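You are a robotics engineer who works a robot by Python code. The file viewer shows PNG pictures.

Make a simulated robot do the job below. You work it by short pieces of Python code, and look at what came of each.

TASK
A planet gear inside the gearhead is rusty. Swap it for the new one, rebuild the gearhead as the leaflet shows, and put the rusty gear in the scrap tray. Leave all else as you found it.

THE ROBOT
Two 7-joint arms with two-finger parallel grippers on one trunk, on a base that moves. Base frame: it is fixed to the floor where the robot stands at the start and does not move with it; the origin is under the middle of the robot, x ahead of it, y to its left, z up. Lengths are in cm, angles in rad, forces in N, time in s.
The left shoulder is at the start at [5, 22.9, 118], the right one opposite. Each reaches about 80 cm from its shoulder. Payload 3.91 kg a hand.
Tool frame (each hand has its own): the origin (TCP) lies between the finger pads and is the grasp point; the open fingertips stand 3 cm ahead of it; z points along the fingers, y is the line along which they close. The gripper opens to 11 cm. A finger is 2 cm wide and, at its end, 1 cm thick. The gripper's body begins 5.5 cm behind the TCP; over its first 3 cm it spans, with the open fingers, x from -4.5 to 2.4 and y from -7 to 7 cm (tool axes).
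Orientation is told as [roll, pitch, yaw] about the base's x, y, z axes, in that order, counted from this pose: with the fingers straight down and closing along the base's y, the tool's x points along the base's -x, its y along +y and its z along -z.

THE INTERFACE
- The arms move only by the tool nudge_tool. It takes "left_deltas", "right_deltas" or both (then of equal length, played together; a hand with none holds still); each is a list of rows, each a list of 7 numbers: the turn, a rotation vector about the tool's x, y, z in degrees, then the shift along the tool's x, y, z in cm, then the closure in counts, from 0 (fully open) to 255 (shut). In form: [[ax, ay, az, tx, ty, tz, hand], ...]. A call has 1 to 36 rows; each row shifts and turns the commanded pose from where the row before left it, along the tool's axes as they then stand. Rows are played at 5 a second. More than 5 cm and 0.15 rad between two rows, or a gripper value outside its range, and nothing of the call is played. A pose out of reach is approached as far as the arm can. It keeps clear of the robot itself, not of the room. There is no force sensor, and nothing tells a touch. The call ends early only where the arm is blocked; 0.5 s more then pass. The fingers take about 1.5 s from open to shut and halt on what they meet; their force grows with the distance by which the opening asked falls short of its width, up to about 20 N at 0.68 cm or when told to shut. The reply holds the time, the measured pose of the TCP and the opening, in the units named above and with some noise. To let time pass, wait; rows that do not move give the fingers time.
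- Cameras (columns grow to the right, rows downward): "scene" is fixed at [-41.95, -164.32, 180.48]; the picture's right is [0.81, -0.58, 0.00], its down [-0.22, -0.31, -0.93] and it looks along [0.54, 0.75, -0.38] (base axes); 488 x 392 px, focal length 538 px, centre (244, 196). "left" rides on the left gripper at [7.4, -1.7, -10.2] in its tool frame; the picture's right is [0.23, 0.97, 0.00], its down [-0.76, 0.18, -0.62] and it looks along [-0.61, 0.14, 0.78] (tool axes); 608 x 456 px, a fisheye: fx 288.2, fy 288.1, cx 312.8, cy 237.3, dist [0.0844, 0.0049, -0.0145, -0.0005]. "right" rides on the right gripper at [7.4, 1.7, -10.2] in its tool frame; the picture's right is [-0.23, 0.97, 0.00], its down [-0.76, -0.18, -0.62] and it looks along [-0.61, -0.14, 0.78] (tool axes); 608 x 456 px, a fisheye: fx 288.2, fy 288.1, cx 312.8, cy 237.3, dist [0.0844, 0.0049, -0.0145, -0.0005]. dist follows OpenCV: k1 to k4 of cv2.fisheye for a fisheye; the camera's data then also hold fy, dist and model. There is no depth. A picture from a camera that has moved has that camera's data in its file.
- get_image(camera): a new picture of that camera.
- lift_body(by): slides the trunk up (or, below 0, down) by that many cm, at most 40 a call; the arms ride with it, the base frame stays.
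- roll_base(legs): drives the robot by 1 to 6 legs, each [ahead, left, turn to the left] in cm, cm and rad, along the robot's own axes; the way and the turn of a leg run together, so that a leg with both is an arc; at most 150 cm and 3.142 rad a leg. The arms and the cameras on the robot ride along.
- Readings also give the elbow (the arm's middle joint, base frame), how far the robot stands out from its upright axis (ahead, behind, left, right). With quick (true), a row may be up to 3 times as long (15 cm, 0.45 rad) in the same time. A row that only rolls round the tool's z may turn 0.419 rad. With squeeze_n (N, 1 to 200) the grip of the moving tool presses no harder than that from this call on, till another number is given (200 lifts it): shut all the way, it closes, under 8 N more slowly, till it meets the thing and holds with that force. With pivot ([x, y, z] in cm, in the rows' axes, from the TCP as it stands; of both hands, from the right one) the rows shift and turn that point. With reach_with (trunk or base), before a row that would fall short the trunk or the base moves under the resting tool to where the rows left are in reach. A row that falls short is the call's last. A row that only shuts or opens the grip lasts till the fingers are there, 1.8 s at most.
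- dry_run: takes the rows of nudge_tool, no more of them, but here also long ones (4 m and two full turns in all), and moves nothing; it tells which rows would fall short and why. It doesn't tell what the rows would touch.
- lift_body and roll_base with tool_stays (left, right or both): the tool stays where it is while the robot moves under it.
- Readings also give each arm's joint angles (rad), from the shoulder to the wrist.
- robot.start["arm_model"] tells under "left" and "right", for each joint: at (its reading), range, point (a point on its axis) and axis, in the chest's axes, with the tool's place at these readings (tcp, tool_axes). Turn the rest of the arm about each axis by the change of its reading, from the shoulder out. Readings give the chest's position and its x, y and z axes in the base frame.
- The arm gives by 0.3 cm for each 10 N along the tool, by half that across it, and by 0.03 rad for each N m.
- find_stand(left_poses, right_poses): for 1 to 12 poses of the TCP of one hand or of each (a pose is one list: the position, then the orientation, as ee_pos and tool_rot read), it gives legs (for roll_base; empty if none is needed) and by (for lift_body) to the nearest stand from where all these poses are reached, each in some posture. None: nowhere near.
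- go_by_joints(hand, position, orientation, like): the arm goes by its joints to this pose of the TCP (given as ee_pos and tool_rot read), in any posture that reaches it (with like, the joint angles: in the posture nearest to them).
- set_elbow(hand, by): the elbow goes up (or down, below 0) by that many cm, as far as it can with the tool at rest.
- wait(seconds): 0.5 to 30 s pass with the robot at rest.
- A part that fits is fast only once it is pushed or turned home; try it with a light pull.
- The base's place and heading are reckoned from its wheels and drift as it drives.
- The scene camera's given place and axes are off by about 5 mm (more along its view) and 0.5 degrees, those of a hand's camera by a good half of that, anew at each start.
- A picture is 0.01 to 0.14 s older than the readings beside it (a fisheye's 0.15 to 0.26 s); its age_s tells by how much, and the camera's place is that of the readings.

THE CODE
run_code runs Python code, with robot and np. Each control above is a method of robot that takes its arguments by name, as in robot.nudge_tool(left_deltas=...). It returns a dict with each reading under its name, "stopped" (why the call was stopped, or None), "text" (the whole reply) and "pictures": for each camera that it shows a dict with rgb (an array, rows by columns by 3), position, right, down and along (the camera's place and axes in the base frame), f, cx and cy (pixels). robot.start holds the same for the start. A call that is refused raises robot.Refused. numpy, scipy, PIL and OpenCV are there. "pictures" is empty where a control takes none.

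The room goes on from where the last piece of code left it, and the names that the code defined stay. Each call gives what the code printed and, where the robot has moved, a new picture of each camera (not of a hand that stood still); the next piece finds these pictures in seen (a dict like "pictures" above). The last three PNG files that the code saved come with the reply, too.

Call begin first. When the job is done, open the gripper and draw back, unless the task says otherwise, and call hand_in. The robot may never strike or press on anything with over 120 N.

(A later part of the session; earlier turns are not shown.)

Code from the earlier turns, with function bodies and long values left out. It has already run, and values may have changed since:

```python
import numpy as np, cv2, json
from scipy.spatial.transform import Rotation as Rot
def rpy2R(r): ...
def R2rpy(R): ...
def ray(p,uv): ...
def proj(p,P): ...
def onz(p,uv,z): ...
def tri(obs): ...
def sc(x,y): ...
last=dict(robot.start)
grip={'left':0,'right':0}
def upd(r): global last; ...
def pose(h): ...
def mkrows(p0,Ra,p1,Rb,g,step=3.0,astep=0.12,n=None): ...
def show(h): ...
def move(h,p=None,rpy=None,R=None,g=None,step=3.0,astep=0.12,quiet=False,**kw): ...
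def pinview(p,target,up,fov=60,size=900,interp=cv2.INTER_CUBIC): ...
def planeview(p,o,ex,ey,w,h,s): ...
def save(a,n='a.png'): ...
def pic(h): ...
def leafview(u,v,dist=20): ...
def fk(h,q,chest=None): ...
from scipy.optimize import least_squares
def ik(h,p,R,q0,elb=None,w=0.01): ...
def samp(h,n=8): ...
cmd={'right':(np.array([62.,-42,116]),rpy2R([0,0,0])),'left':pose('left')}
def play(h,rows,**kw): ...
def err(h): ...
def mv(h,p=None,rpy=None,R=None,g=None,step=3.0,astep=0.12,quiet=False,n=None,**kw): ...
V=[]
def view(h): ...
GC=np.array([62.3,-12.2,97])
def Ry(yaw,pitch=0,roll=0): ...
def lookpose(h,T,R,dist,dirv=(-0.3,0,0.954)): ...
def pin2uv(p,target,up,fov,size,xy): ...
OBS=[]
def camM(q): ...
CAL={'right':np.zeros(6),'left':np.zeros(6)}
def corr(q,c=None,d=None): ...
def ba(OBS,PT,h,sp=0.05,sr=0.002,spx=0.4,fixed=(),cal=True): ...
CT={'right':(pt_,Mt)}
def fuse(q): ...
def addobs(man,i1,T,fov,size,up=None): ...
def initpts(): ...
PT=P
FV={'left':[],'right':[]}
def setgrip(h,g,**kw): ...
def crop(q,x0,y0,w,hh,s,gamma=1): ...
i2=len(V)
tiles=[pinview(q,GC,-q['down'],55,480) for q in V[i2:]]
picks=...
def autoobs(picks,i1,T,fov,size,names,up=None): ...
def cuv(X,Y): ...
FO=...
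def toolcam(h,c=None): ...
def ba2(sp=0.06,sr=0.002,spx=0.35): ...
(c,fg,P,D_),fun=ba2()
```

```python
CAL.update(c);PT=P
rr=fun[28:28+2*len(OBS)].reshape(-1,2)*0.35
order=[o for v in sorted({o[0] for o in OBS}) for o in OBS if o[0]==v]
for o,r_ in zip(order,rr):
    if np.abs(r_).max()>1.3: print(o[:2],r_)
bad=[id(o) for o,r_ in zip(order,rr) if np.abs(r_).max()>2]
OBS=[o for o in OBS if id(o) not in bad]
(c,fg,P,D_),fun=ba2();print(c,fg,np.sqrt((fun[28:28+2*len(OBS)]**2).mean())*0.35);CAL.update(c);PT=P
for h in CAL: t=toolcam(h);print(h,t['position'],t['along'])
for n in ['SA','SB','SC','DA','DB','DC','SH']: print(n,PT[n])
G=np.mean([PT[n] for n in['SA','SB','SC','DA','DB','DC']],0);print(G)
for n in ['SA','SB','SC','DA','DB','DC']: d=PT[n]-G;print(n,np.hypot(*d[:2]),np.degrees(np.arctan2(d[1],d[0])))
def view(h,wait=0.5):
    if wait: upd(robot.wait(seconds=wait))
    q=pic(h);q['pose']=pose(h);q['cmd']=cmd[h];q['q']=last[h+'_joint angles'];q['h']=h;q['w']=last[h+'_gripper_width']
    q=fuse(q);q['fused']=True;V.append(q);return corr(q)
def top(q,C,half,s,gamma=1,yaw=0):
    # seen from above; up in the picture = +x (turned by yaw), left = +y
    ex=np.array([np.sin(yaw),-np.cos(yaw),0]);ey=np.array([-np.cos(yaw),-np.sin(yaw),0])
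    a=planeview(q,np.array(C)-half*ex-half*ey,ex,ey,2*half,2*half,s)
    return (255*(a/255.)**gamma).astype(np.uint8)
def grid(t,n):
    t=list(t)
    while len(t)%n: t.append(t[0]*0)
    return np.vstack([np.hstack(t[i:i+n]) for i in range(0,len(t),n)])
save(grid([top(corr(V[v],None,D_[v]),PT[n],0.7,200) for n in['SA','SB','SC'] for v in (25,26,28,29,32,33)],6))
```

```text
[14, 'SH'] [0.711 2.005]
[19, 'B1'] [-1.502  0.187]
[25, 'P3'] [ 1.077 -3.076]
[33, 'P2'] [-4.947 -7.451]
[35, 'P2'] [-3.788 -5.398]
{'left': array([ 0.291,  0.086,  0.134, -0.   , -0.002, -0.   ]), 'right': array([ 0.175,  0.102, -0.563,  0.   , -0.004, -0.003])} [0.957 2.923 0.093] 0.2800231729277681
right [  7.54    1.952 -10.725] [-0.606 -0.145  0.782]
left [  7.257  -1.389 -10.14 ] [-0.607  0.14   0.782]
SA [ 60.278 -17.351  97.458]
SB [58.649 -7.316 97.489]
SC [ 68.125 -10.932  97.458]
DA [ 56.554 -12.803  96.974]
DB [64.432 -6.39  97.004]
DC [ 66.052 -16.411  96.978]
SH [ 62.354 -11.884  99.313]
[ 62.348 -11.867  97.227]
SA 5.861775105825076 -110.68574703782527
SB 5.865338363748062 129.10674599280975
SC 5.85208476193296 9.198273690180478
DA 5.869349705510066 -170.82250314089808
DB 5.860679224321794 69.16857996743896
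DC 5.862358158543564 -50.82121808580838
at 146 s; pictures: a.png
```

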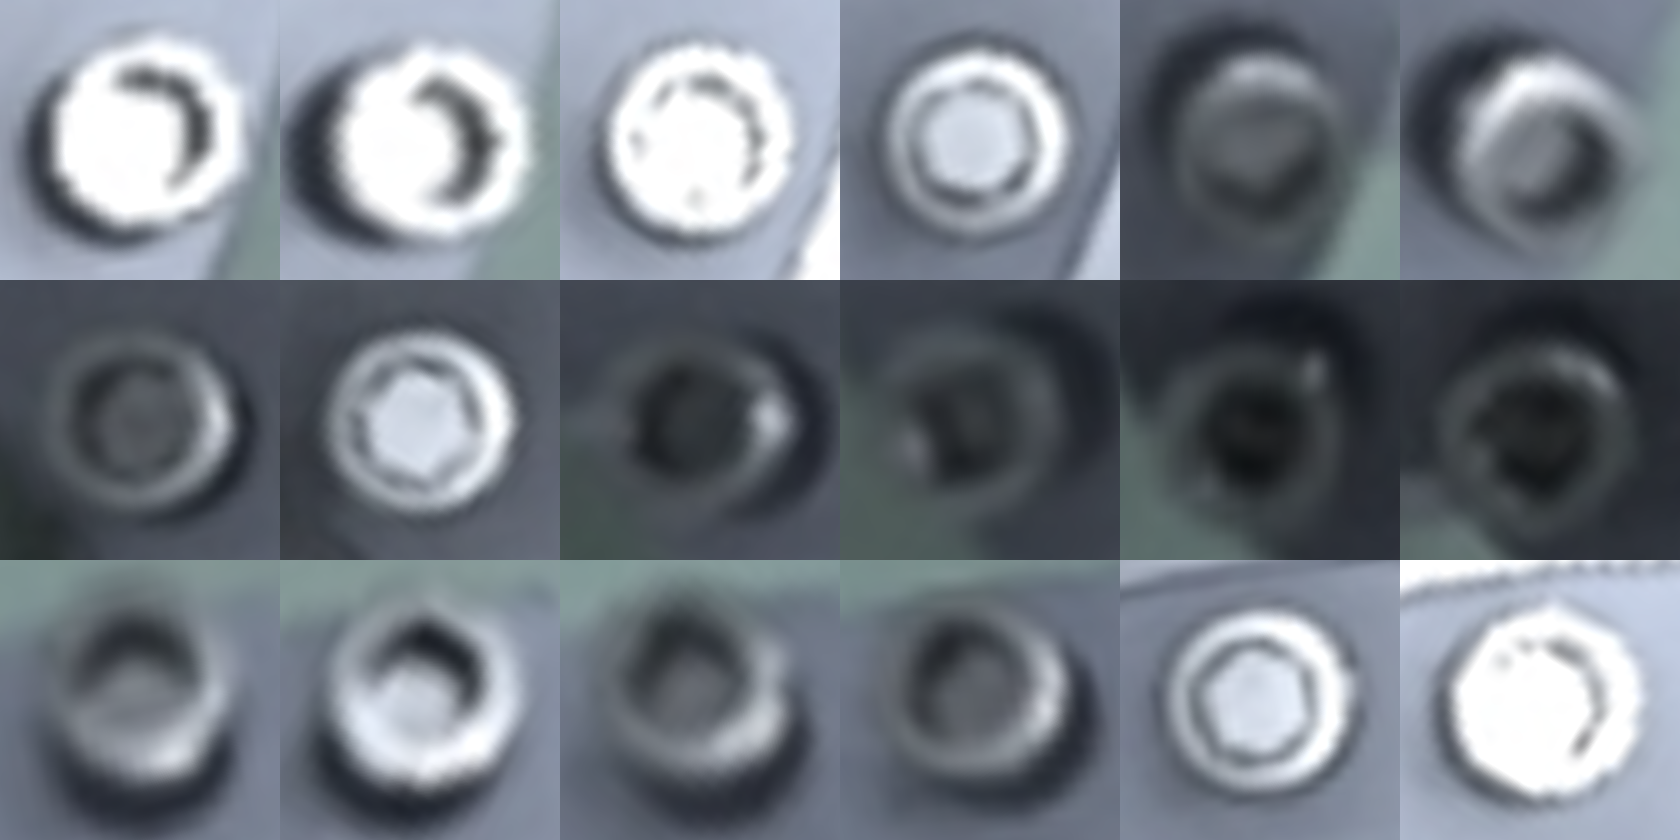

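```python
CAM={h:toolcam(h)['position'] for h in CAL}
ZC=96.98
def over(h,T,yaw,hgt):
    R=Ry(yaw);return np.array(T)+[0,0,hgt]-R@CAM[h],R
def hexang(q,C,r0=0.16,r1=0.27):
    a=np.linspace(0,2*np.pi,120,endpoint=False);rs=np.linspace(r0,r1,8)
    P=np.array(C)+np.stack([rs[:,None]*np.cos(a),rs[:,None]*np.sin(a),0*rs[:,None]*a],-1)
    uv=proj(q,P).astype(np.float32);I=cv2.remap(q['rgb'].astype(np.float32).mean(2),uv[...,0],uv[...,1],cv2.INTER_CUBIC)
    z=(I*np.exp(6j*a)).mean(1);return np.degrees(np.angle(z))/6%60,np.abs(z)
tl=[];init_views={}
for n,yaw in [('SC',0.16),('SB',2.25),('SA',4.2)]:
    p,R=over('left',PT[n],yaw,17);mv('left',p,R=R,astep=0.14,quiet=True)
    p,R=over('left',PT[n],yaw,9);ok=mv('left',p,R=R)
    q=view('left');init_views[n]=q;tl.append(top(q,PT[n],0.8,300));print(n,*hexang(q,PT[n]))
    p,R=over('left',PT[n],yaw,17);mv('left',p,R=R,quiet=True)
save(grid(tl,3))
```

```text
left [74.89, -8.36, 96.09] [-0.002, -0.002, 0.158] w 10.97 err [-0.179  0.044 -0.228] [-0.002 -0.002 -0.002] t 148.2
SC [50.488 45.978 44.688 42.401 15.543 14.587 14.635 15.297] [ 0.115  0.128  0.477  0.191  1.751  6.327 10.193 10.161]
left [53.09, -2.48, 96.14] [0.0, -0.003, 2.245] w 10.97 err [ 0.081  0.061 -0.208] [ 0.002  0.002 -0.005] t 154.4
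SB [ 6.438  6.523 14.419 15.687 15.119 16.955 24.796 23.55 ] [0.579 1.331 3.202 4.544 3.681 2.172 1.733 0.955]
left [57.76, -24.56, 96.3] [-0.007, 0.005, -2.084] w 10.97 err [-0.17  -0.203 -0.018] [ 0.008  0.004 -0.001] t 160.4
SA [42.347 50.539 57.388 59.738 57.145 35.212 34.581 35.778] [ 4.182  5.068  7.932  9.226  4.399  6.817 13.947 13.871]
at 162 s; pictures: scene, left, a.png
```

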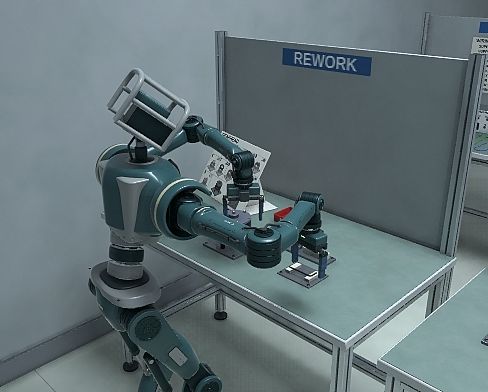

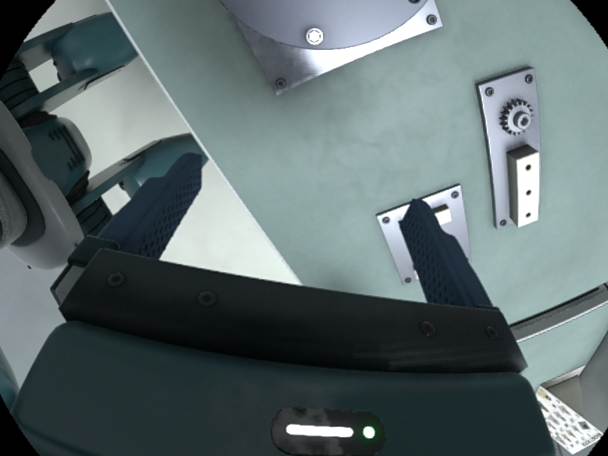

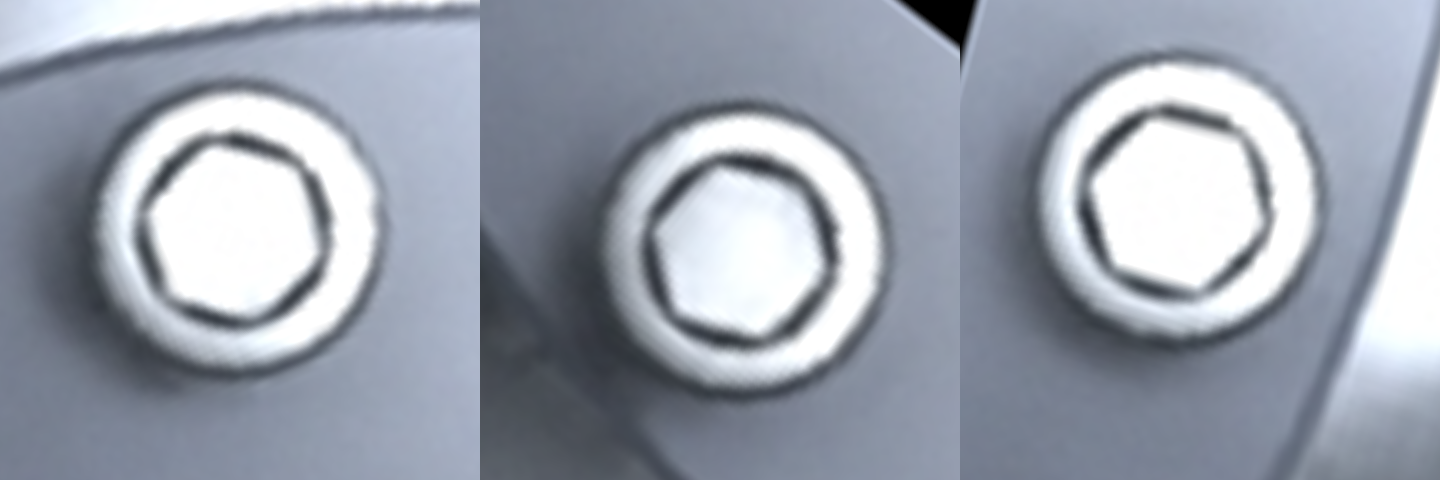

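```python
mv('left',[56,-20,112],R=Ry(4.2),quiet=True)
mv('left',[58,0,112],R=Ry(2.2),quiet=True,astep=0.14)
mv('left',[58,12,110],R=Ry(0),astep=0.14)
uL=np.array([-0.16,0.987,0]);uS=np.array([0.987,0.16,0])
tl=[top(corr(V[v],None,D_[v]),[68.5,-44.3,87.05],6,70) for v in (19,21,23)]
save(grid(tl,3))
def inpose(h,p,R,q0=None):
    best=None
    for q7 in (-2.5,-1,0.5,2):
        q=np.array([1.7,0.6,-1.5,1.8,-1.4,1.6,q7]) if q0 is None else np.array(q0)
        s=ik(h,np.array(p,float),R,q)
        if best is None or s[1]<best[1]-1e-3: best=s
    return best
def frame(x,z):
    x=np.array(x,float);z=np.array(z,float);z/=np.linalg.norm(z);x-=z*(x@z);x/=np.linalg.norm(x);return np.stack([x,np.cross(z,x),z],1)
# hand-over candidates: right holds the long arm with its tool level, left comes from above
for P in ([62,-22,108],[62,-16,112],[66,-16,110]):
  for az in (90,60,45):
    zt=np.array([np.cos(np.radians(az)),np.sin(np.radians(az)),0])
    for sx in (1,-1):
        R=frame(sx*np.cross([0,0,1],zt),zt);s=inpose('right',P,R);print(P,az,sx,'tool y',R[:,1],s[0],round(s[1],2),s[2])
```

```text
left [57.84, 12.01, 110.04] [-0.001, -0.002, -0.009] w 10.97 err [-0.16  0.01  0.04] [-0.001 -0.002 -0.009] t 170.3
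[62, -22, 108] 90 1 tool y [ 0. -0.  1.] [ 0.702  0.849 -0.832  1.976 -0.729  0.734 -2.823] 0.0 [ 41.452 -62.285 102.629]
[62, -22, 108] 90 -1 tool y [ 0.  0. -1.] [ 1.132  0.982 -1.379  1.976 -0.191  0.597 -0.12 ] 0.0 [ 43.684 -64.703 110.593]
[62, -22, 108] 60 1 tool y [ 0. -0.  1.] [ 1.278  1.07  -1.663  2.324 -0.913 -0.281 -2.555] 0.0 [ 42.315 -66.248 113.272]
[62, -22, 108] 60 -1 tool y [ 0.  0. -1.] [ 0.964  1.058 -1.315  2.324 -0.447 -0.179  0.046] 0.0 [ 40.628 -66.06  109.032]
[62, -22, 108] 45 1 tool y [ 0. -0.  1.] [-0.005  0.149 -0.267  2.441 -2.449  0.875 -1.895] 0.0 [ 28.309 -44.036  87.506]
[62, -22, 108] 45 -1 tool y [ 0.  0. -1.] [ 0.959  0.987 -1.384  2.441 -0.413 -0.626 -0.063] 0.0 [ 42.013 -64.78  107.796]
[62, -16, 112] 90 1 tool y [ 0. -0.  1.] [ 0.869  0.707 -0.926  2.    -0.93   0.608 -2.554] 0.0 [ 46.044 -58.951 103.286]
[62, -16, 112] 90 -1 tool y [ 0.  0. -1.] [ 1.241  0.827 -1.385  2.    -0.308  0.428  0.09 ] 0.0 [ 47.822 -61.506 111.336]
[62, -16, 112] 60 1 tool y [ 0. -0.  1.] [ 0.357  0.321 -0.494  2.332 -2.297  0.831 -1.683] 0.0 [ 38.555 -48.887  91.028]
[62, -16, 112] 60 -1 tool y [ 0.  0. -1.] [ 1.276  0.854 -1.509  2.332 -0.214 -0.419 -0.04 ] 0.0 [ 47.427 -62.092 112.019]
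[62, -16, 112] 45 1 tool y [ 0. -0.  1.] [ 0.194  0.059 -0.502  2.424 -2.779  0.982 -1.628] 0.0 [ 34.223 -40.851  88.161]
[62, -16, 112] 45 -1 tool y [ 0.  0. -1.] [ 1.118  0.729 -1.397  2.424 -0.185 -0.861 -0.211] 0.0 [ 48.596 -59.218 107.871]
[66, -16, 110] 90 1 tool y [ 0. -0.  1.] [ 0.849  0.621 -0.889  1.82  -0.896  0.717 -2.666] 0.0 [ 46.918 -56.789 101.923]
[66, -16, 110] 90 -1 tool y [ 0.  0. -1.] [ 1.188  0.75  -1.343  1.82  -0.327  0.541  0.056] 0.0 [ 48.912 -59.738 109.685]
[66, -16, 110] 60 1 tool y [ 0. -0.  1.] [ 0.429  0.384 -0.548  2.173 -2.19   0.688 -1.761] 0.0 [ 40.189 -50.644  92.47 ]
[66, -16, 110] 60 -1 tool y [ 0.  0. -1.] [ 1.208  0.815 -1.466  2.173 -0.273 -0.293 -0.023] 0.0 [ 47.775 -61.226 110.39 ]
[66, -16, 110] 45 1 tool y [ 0. -0.  1.] [ 0.223  0.063 -0.453  2.275 -2.677  0.878 -1.718] 0.0 [ 35.144 -41.054  88.418]
[66, -16, 110] 45 -1 tool y [ 0.  0. -1.] [ 1.084  0.723 -1.383  2.275 -0.228 -0.715 -0.185] 0.0 [ 48.349 -59.064 107.096]
at 170 s; pictures: scene, left
```

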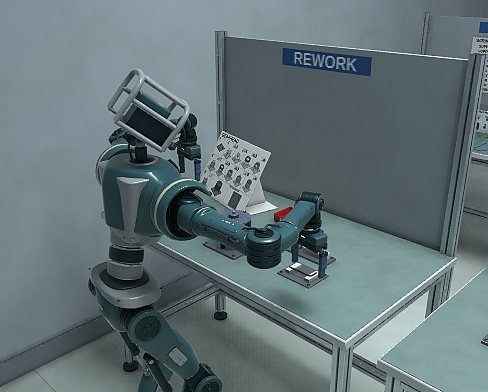

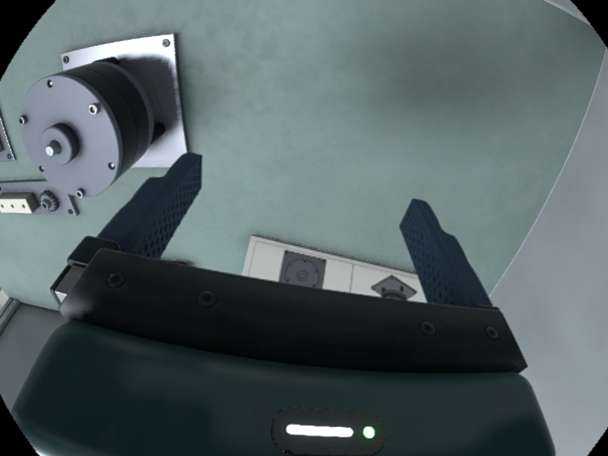

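```python
tl=[top(corr(V[v],None,D_[v]),[68.5,-44.3,87.05],6,70) for v in (19,21)]
save(grid(tl,2),'key.png')
def T(p,R):
    M=np.eye(4);M[:3,:3]=R;M[:3,3]=p;return M
def pR(M): return M[:3,3].copy(),M[:3,:3].copy()
inv=np.linalg.inv
PIT=-0.5
Rr=Ry(-np.pi/2,0).T@Ry(-np.pi/2,PIT)      # right tool in the key frame
K_R=T(np.array([6.2,0,0])-Rr@[0,0,2.1],Rr)
K_L=T([0.6,-1.2,0],frame([-1,0,0],[0,1,0]))
az=-0.3
e1=np.array([np.cos(az),np.sin(az),0]);e2=np.array([0,0,-1.])
KH=T([56,-30,101],np.stack([e1,e2,np.cross(e1,e2)],1))
pr,Rh=pR(KH@K_R);pl,Rl=pR(KH@K_L)
print(pr,Rh,pl,R2rpy(Rl));print(inpose('right',pr,Rh));print(inpose('left',pl,Rl))
def dry(h,p,R,**kw):
    rows=mkrows(*cmd[h],np.array(p,float),R,grip[h],**kw)
    print(robot.dry_run(**{h+'_deltas':rows})['text'])
mv('right',[66,-42,103],R=Ry(-1.41,PIT),astep=0.14)
dry('right',pr,Rh)
```

```text
[ 62.34 -33.89 101.  ] [[ 0.98   0.    -0.199]
 [ 0.199  0.     0.98 ]
 [ 0.    -1.     0.   ]] [ 56.573 -30.177 102.2  ] [ 0.   0.  -0.3]
(array([ 1.134,  1.074, -1.536,  1.62 , -0.103,  1.214, -0.359]), np.float64(4.763449836663369e-06), array([ 41.469, -66.301, 111.324]))
(array([ 1.688, -0.126, -1.588,  1.524, -1.454,  1.544, -1.791]), np.float64(4.5825107109869965e-06), array([ 56.988,  -0.116, 121.773]))
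right [65.97, -42.01, 103.39] [-0.004, -0.506, -1.414] w 10.99 err [-0.03 -0.01  0.39] [-0.006  0.003 -0.006] t 173.0
every row is in reach
at 173 s; pictures: scene, right, key.png
```

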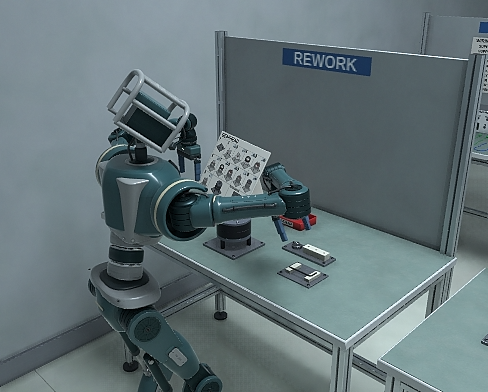

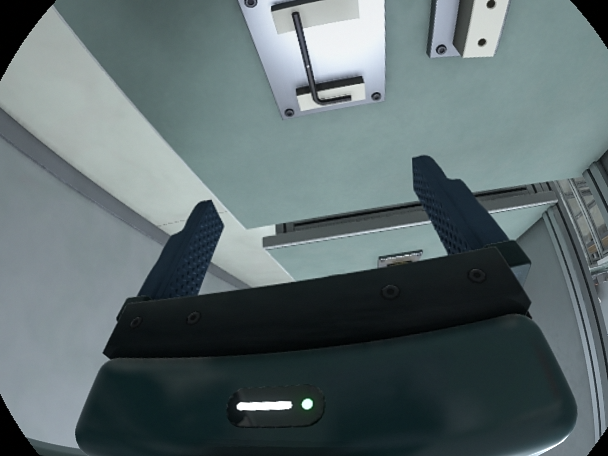

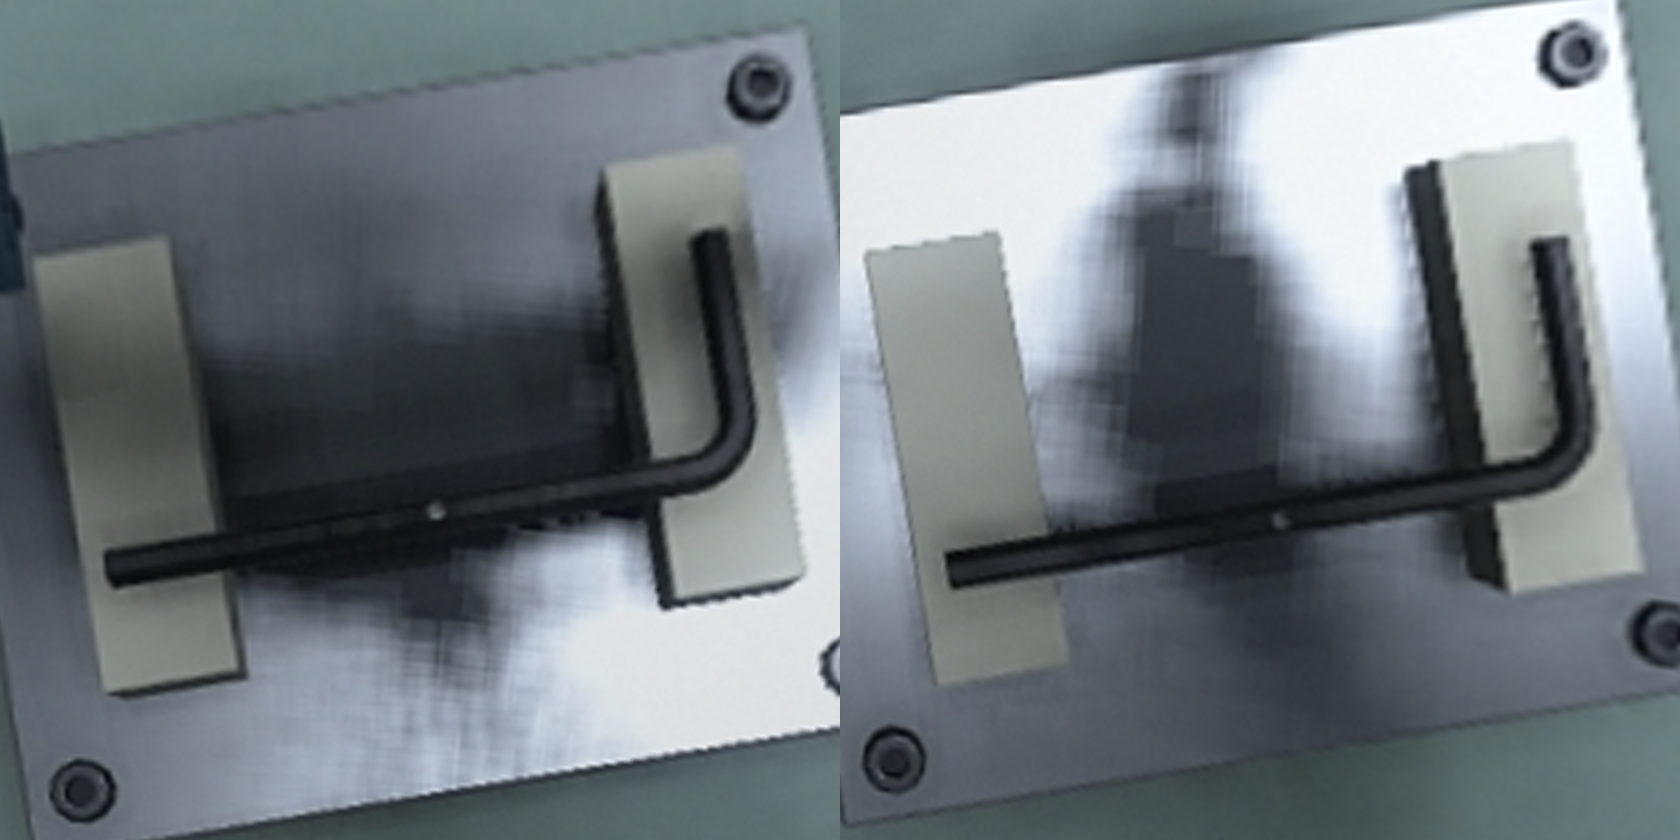

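```python
setgrip('right',215);setgrip('left',190)
mv('right',pr+[0,0,2],R=Rh,astep=0.12)
mv('right',pr)
mv('left',pl+[0,0,12],R=Rl)
dry('left',pl,Rl,step=1)
mv('left',pl+[0,0,4],R=Rl,step=2)
print(last['right_joint angles'],last['left_joint angles'])
```

```text
right [62.36, -33.97, 103.14] [-1.57, -0.001, -2.95] w 1.68 err [ 0.02 -0.08  0.14] [-0.001  0.001 -0.008] t 181.1
right [62.28, -33.92, 101.06] [-1.569, 0.0, -2.947] w 1.68 err [-0.06 -0.03  0.06] [-0.002 -0.    -0.005] t 181.8
left [56.36, -30.3, 114.14] [0.004, 0.003, -0.303] w 2.8 err [-0.213 -0.123 -0.06 ] [ 0.005  0.002 -0.003] t 185.2
every row is in reach
left [56.5, -30.22, 106.21] [0.003, 0.002, -0.307] w 2.8 err [-0.073 -0.043  0.01 ] [ 0.003  0.001 -0.007] t 186.4
[1.173, 1.082, -1.587, 1.63, -0.08, 1.204, -0.379] [1.766, -0.129, -1.541, 1.506, -1.375, 1.592, -1.805]
at 186 s; pictures: scene, right, left
```

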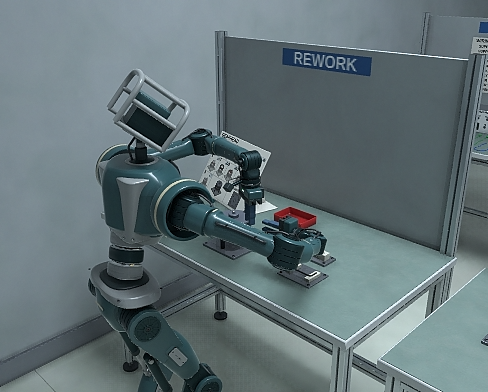

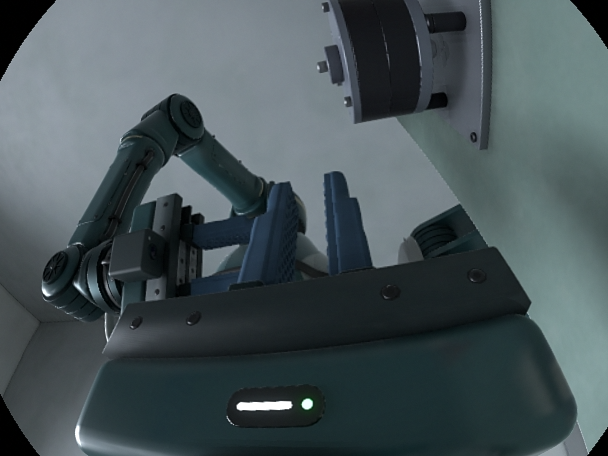

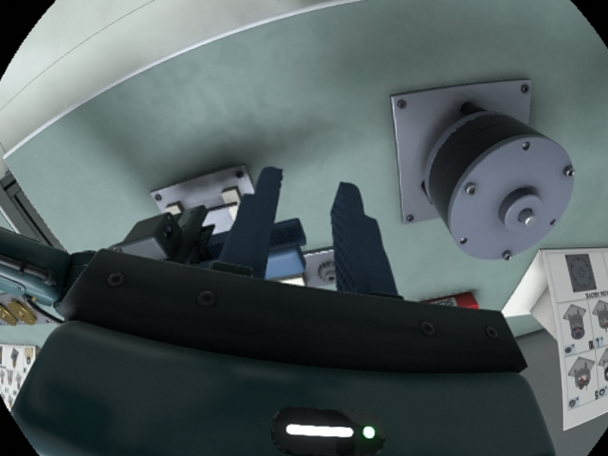

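```python
mv('left',pl+[0,0,12],quiet=True);mv('left',[56,-5,114],quiet=True)
mv('right',pr+[0,0,2],quiet=True)
mv('right',[66,-42,103],R=Ry(-1.41,PIT),quiet=True)
# key on its cradle, from the top views
def topxy(C,half,s,X,Y): return np.array([C[0]+half-Y/s,C[1]+half-X/s,C[2]])
Ck=[68.5,-44.3,87.05]
KLp=(topxy(Ck,6,70,107,569)+topxy(Ck,6,70,947-840,570))/2; KSp=(topxy(Ck,6,70,709,231)+topxy(Ck,6,70,1549-840,238))/2
mid=(topxy(Ck,6,70,650,477)+topxy(Ck,6,70,1490-840,479))/2
uL=(KLp-mid);uL/=np.linalg.norm(uL);uS=np.array([uL[1],-uL[0],0]);KB=KLp+uL*((KSp-KLp)@uL)
print(KLp,KSp,uL,KB,(KLp-KB)@uL,(KSp-KB)@uS)
K0=T(KB,np.stack([uL,uS,np.cross(uL,uS)],1))
pp,Rp=pR(K0@K_R);print(pp,R2rpy(Rp))
mv('right',pp+[0,0,6],R=Rp,quiet=True);mv('right',pp+[0,0,2],step=1.5)
q=view('right')
def draw(q,pts,s=4,box=None,gamma=0.8,lines=()):
    if box is None:
        u=proj(q,np.array(pts));m=(u.min(0)+u.max(0))/2;hw=int(max((u.max(0)-u.min(0)).max()/2+25,50));box=(int(max(m[0]-hw,0)),int(max(m[1]-hw,0)),2*hw,2*hw)
    a=crop(q,*box,s,gamma).copy()
    for P in pts:
        u=(proj(q,P)-box[:2]+.5)*s-.5;cv2.circle(a,(int(round(u[0])),int(round(u[1]))),2,(255,0,0),-1)
    for l in lines:
        u=(proj(q,np.array(l))-box[:2]+.5)*s-.5;cv2.polylines(a,[np.round(u*8).astype(np.int32)],False,(255,255,0),1,cv2.LINE_AA,3)
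    return a
save(draw(q,[KLp,KB,KSp,KB+6.2*uL,PT['KM'],PT['K1'],PT['K4']],4))
```

```text
[ 66.364 -39.829  87.05 ] [ 71.15  -48.429  87.05 ] [-0.166  0.986  0.   ] [ 67.906 -48.975  87.05 ] 9.275662899214174 3.290157899650349
[ 66.708 -41.869  88.893] [ 0.    -0.5   -1.404]
right [66.71, -41.75, 90.91] [-0.003, -0.504, -1.405] w 1.68 err [0.002 0.119 0.017] [-0.004  0.002 -0.003] t 197.2
at 198 s; pictures: scene, right, left, a.png
```

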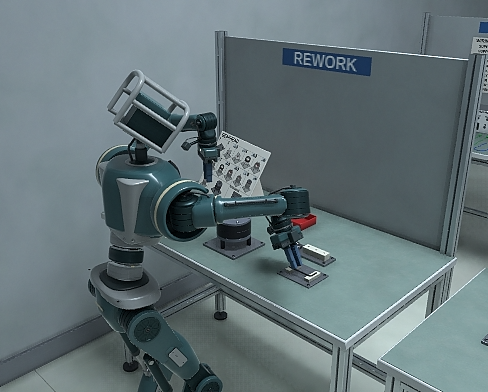

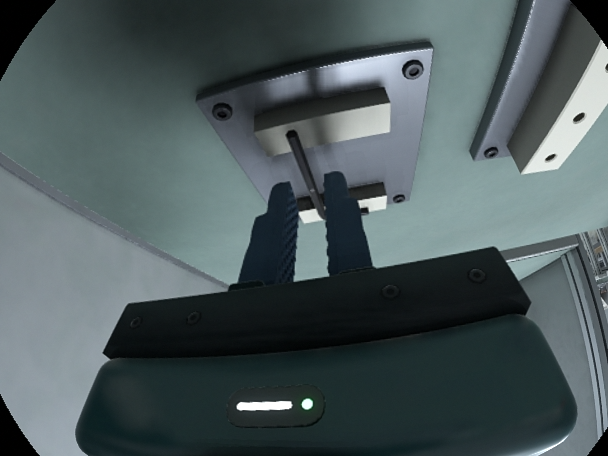

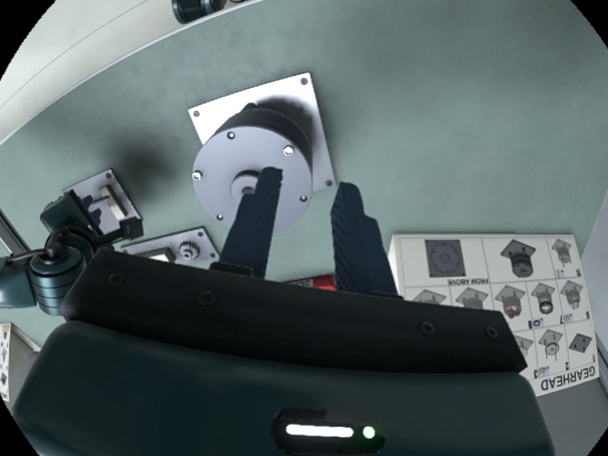

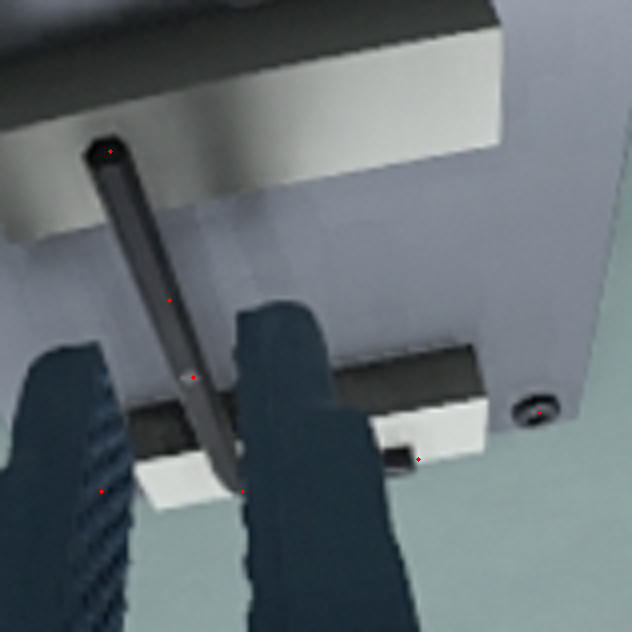

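```python
pp2=pp+[0,0,0.12]
mv('right',pp2,step=0.7)
setgrip('right',235);print(setgrip('right',255));print(err('right'))
qk0=view('right')
K_Rg=inv(K0)@T(pp2,Rp)
mv('right',pp2+[0,0,1.5],step=0.5);mv('right',pp2+[0,0,8],step=2)
q=view('right')
def keyline(K):
    r=0.9;a=np.linspace(0,np.pi/2,6)
    P=[[9.27,0,0]]+[[r-r*np.sin(t),r-r*np.cos(t),0] for t in a]+[[0,3.3,0]]
    return np.array(P)@K[:3,:3].T+K[:3,3]
Kn=T(*cmd['right'])@inv(K_Rg)
save(np.hstack([draw(qk0,[KLp],5,(240,120,160,160),lines=[keyline(K0)]),draw(q,[keyline(Kn)[0]],5,(240,120,160,160),lines=[keyline(Kn)])]))
```

```text
right [66.72, -41.99, 89.02] [-0.002, -0.503, -1.406] w 1.68 err [ 0.012 -0.121  0.007] [-0.003  0.001 -0.003] t 198.6
0.48
(array([ 0.002, -0.111,  0.007]), array([-0.003, -0.   , -0.002]))
right [66.7, -41.89, 90.68] [-0.001, -0.501, -1.406] w 0.48 err [-0.008 -0.021  0.167] [-0.001  0.001 -0.003] t 202.4
right [66.74, -41.86, 97.07] [-0.001, -0.501, -1.406] w 0.48 err [0.032 0.009 0.057] [-0.001  0.001 -0.003] t 203.5
at 204 s; pictures: scene, right, a.png
```

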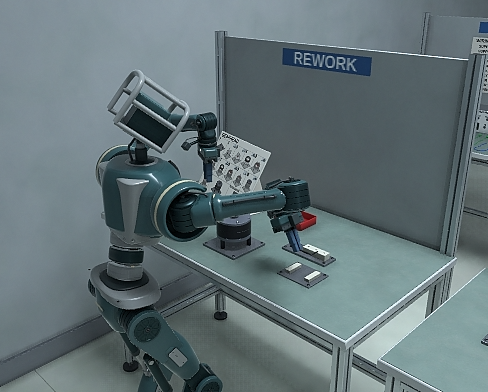

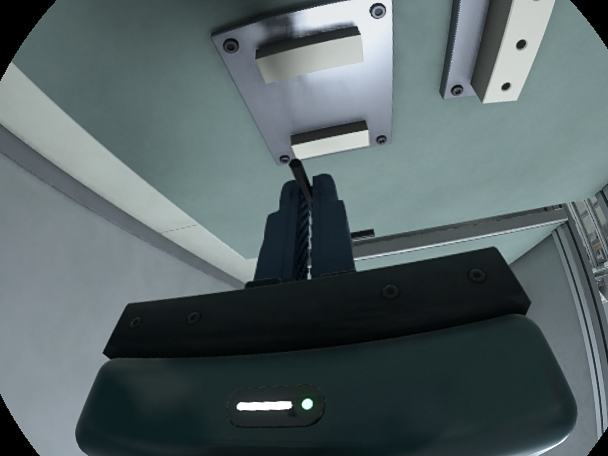

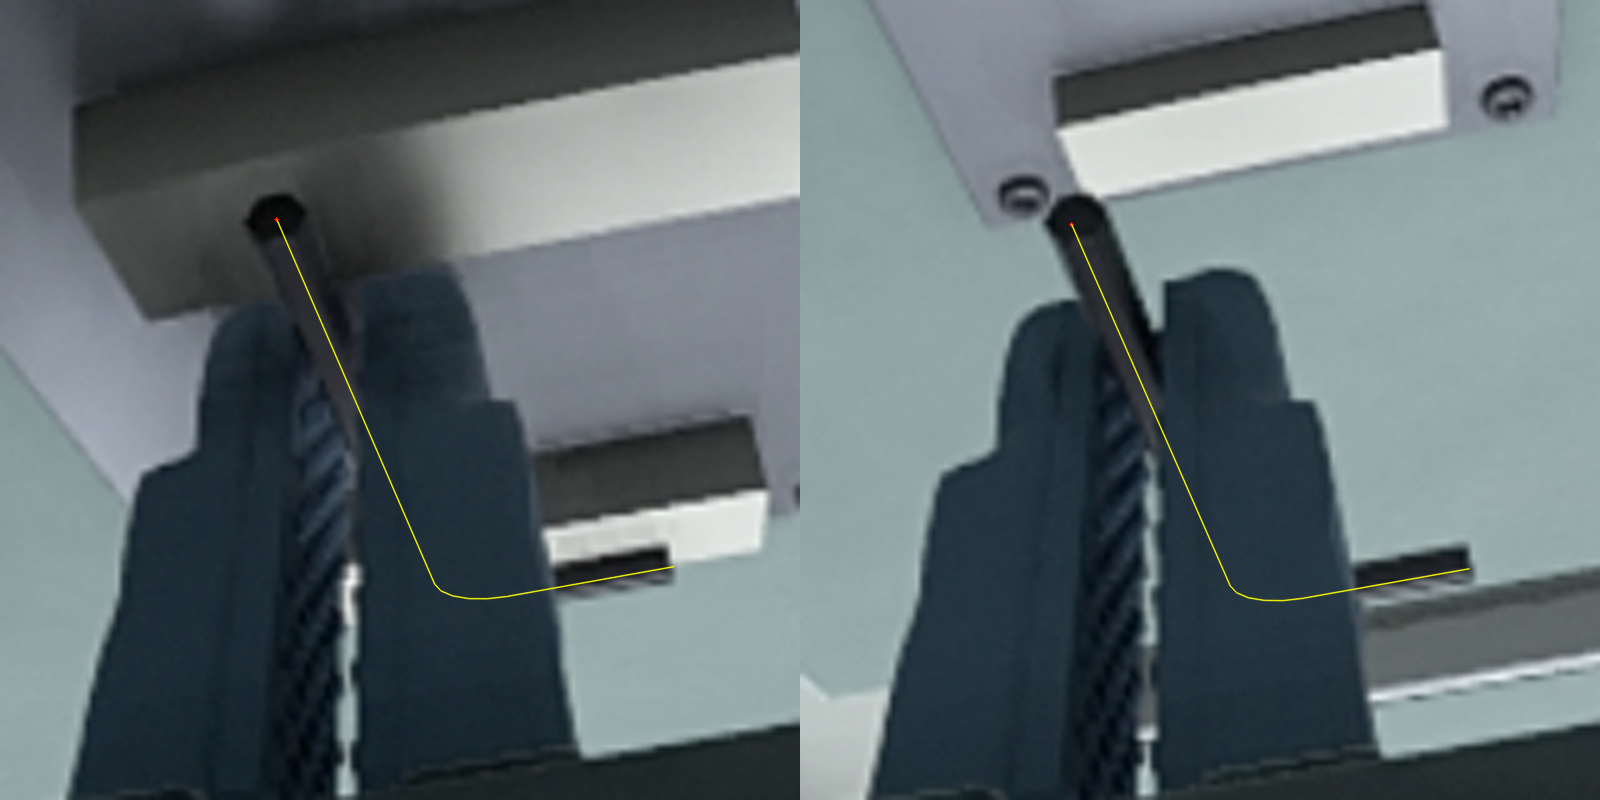

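```python
pr,Rh=pR(KH@K_Rg)
mv('right',[66,-42,103],quiet=True)
mv('right',pr+[0,0,2],R=Rh,astep=0.1,quiet=True);mv('right',pr)
setgrip('left',200)
mv('left',pl+[0,0,12],R=Rl,quiet=True);mv('left',pl+[0,0,3],R=Rl,step=2)
ql=view('left');qr=view('right')
save(np.hstack([draw(ql,[keyline(KH)[-1]],5,(220,100,180,180),lines=[keyline(KH)]),draw(qr,[keyline(KH)[-1]],5,(220,120,180,180),lines=[keyline(KH)])]))
```

```text
right [62.21, -33.91, 101.26] [-1.572, 0.0, -2.945] w 0.48 err [-0.095  0.095  0.26 ] [ 0.001  0.    -0.003] t 211.1
left [56.4, -30.3, 105.21] [0.003, 0.002, -0.307] w 2.38 err [-0.173 -0.123  0.01 ] [ 0.003  0.001 -0.007] t 215.8
at 217 s; pictures: scene, right, left, a.png
```

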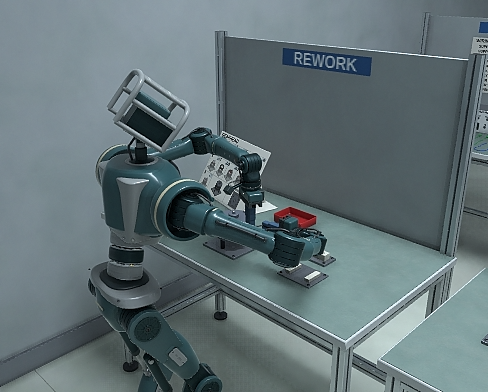

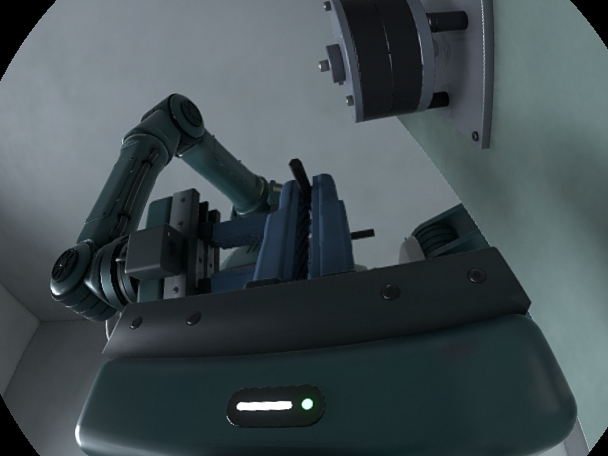

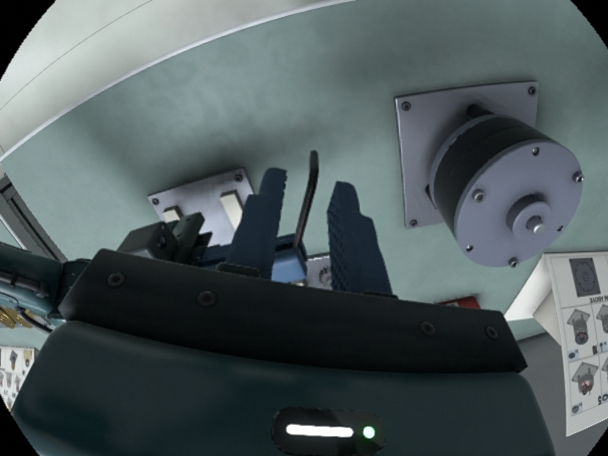

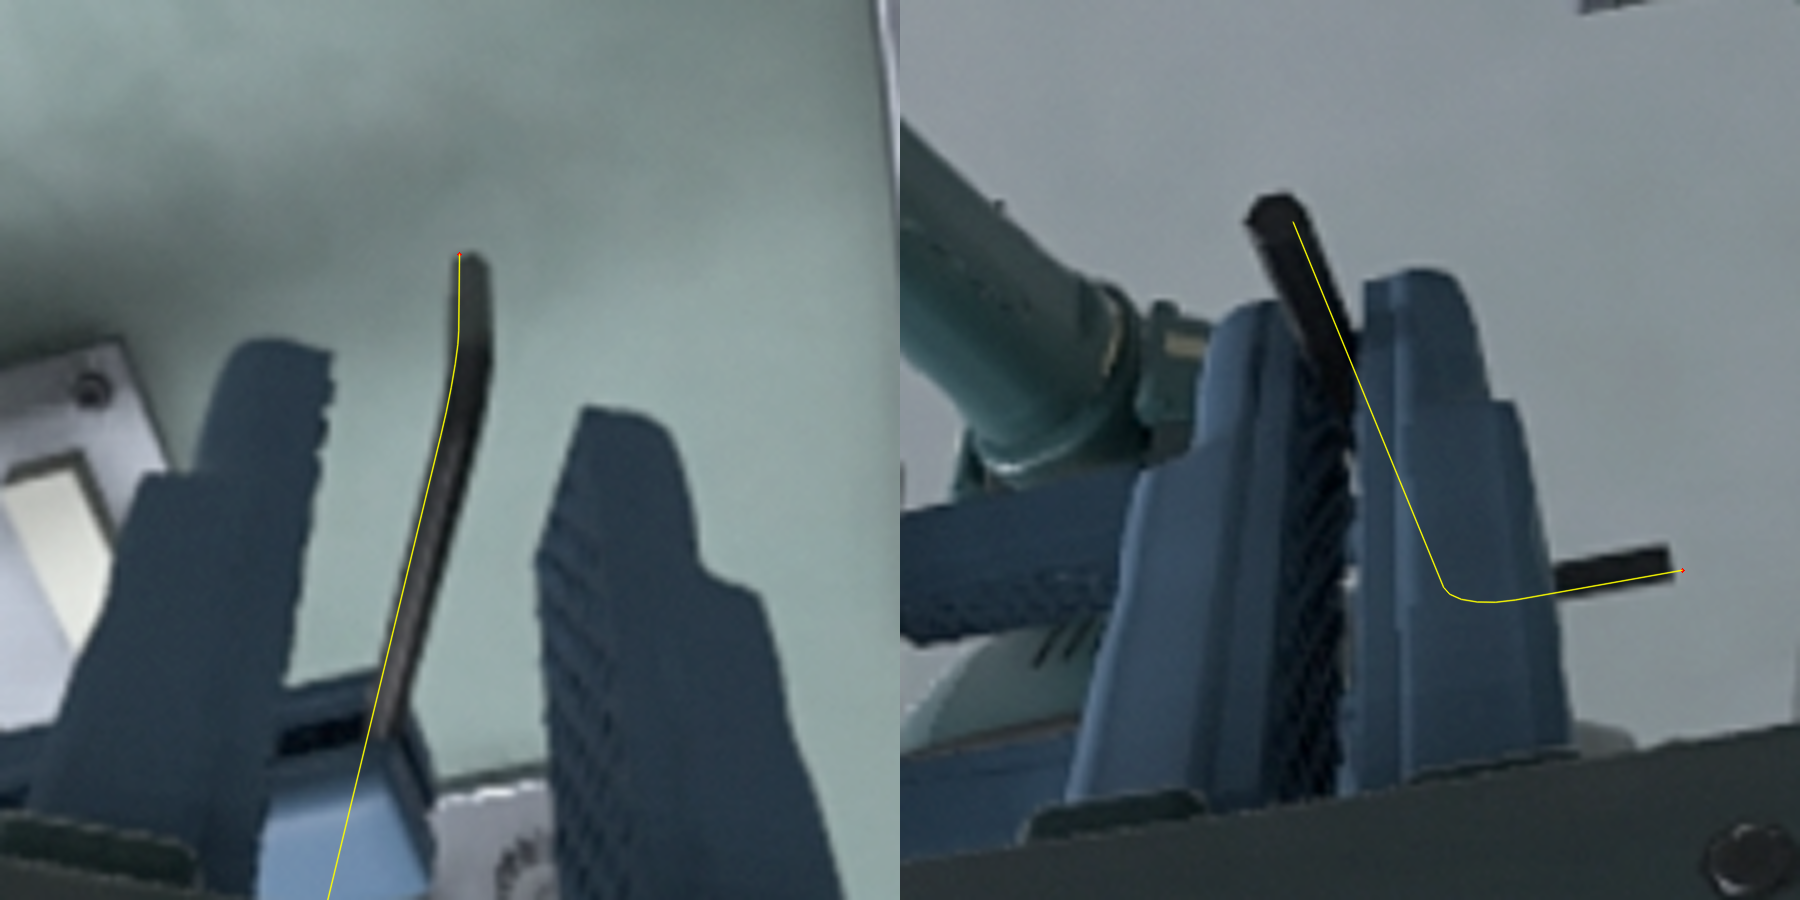

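```python
pl2=pl+Rl@[-0.05,0.1,-0.1]
mv('left',pl2,step=1)
setgrip('left',228)
ql=view('left');qr=view('right')
def tview(q):
    o=toolcam(q['h']);o['rgb']=q['rgb'];return o
KinL=inv(K_L)
save(np.hstack([draw(tview(ql),[keyline(KinL)[-1]],7,(250,130,120,120),0.6,lines=[keyline(KinL)]),draw(qr,[keyline(KH)[-1]],5,(220,120,180,168),lines=[keyline(KH)])]))
```

```text
left [56.35, -29.95, 102.36] [0.003, 0.002, -0.307] w 2.38 err [-0.301  0.147  0.06 ] [ 0.003  0.001 -0.007] t 217.9
at 220 s; pictures: scene, left, a.png
```

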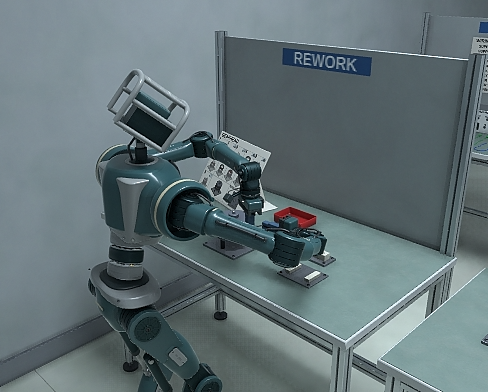

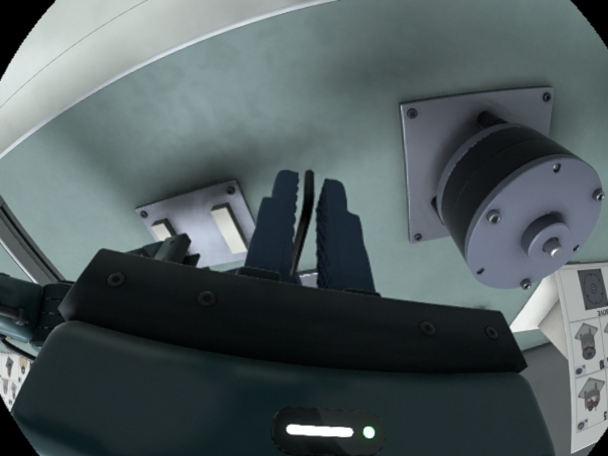

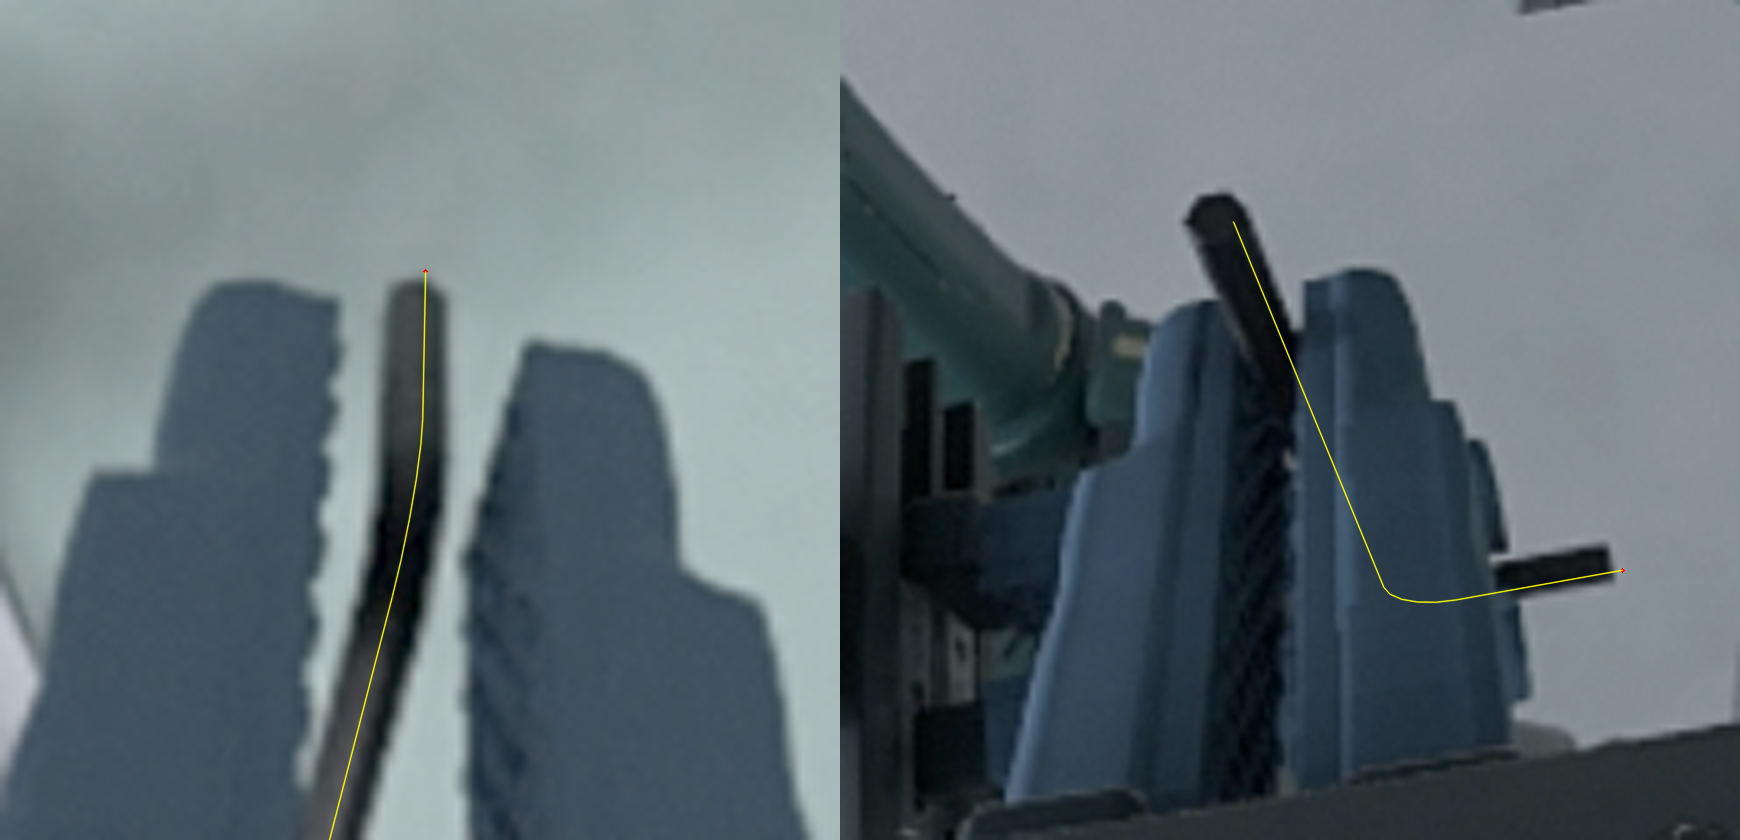

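```python
pl3=pl2+Rl@[-0.35,-0.06,0]
mv('left',pl3,step=1)
ql0=view('left')
print(setgrip('left',255));print(err('left'),err('right'))
ql=view('left')
save(np.hstack([draw(tview(x),[keyline(KinL)[-1]],7,(250,130,120,120),0.6,lines=[keyline(KinL)]) for x in(ql0,ql)]))
```

```text
left [56.87, -30.25, 102.32] [0.003, 0.002, -0.307] w 1.2 err [-0.097  0.007  0.02 ] [ 0.003  0.001 -0.007] t 220.5
0.45
(array([-0.057,  0.057,  0.02 ]), array([ 0.003,  0.001, -0.002])) (array([-0.085,  0.055,  0.28 ]), array([ 0.002,  0.   , -0.   ]))
at 223 s; pictures: scene, left, a.png
```

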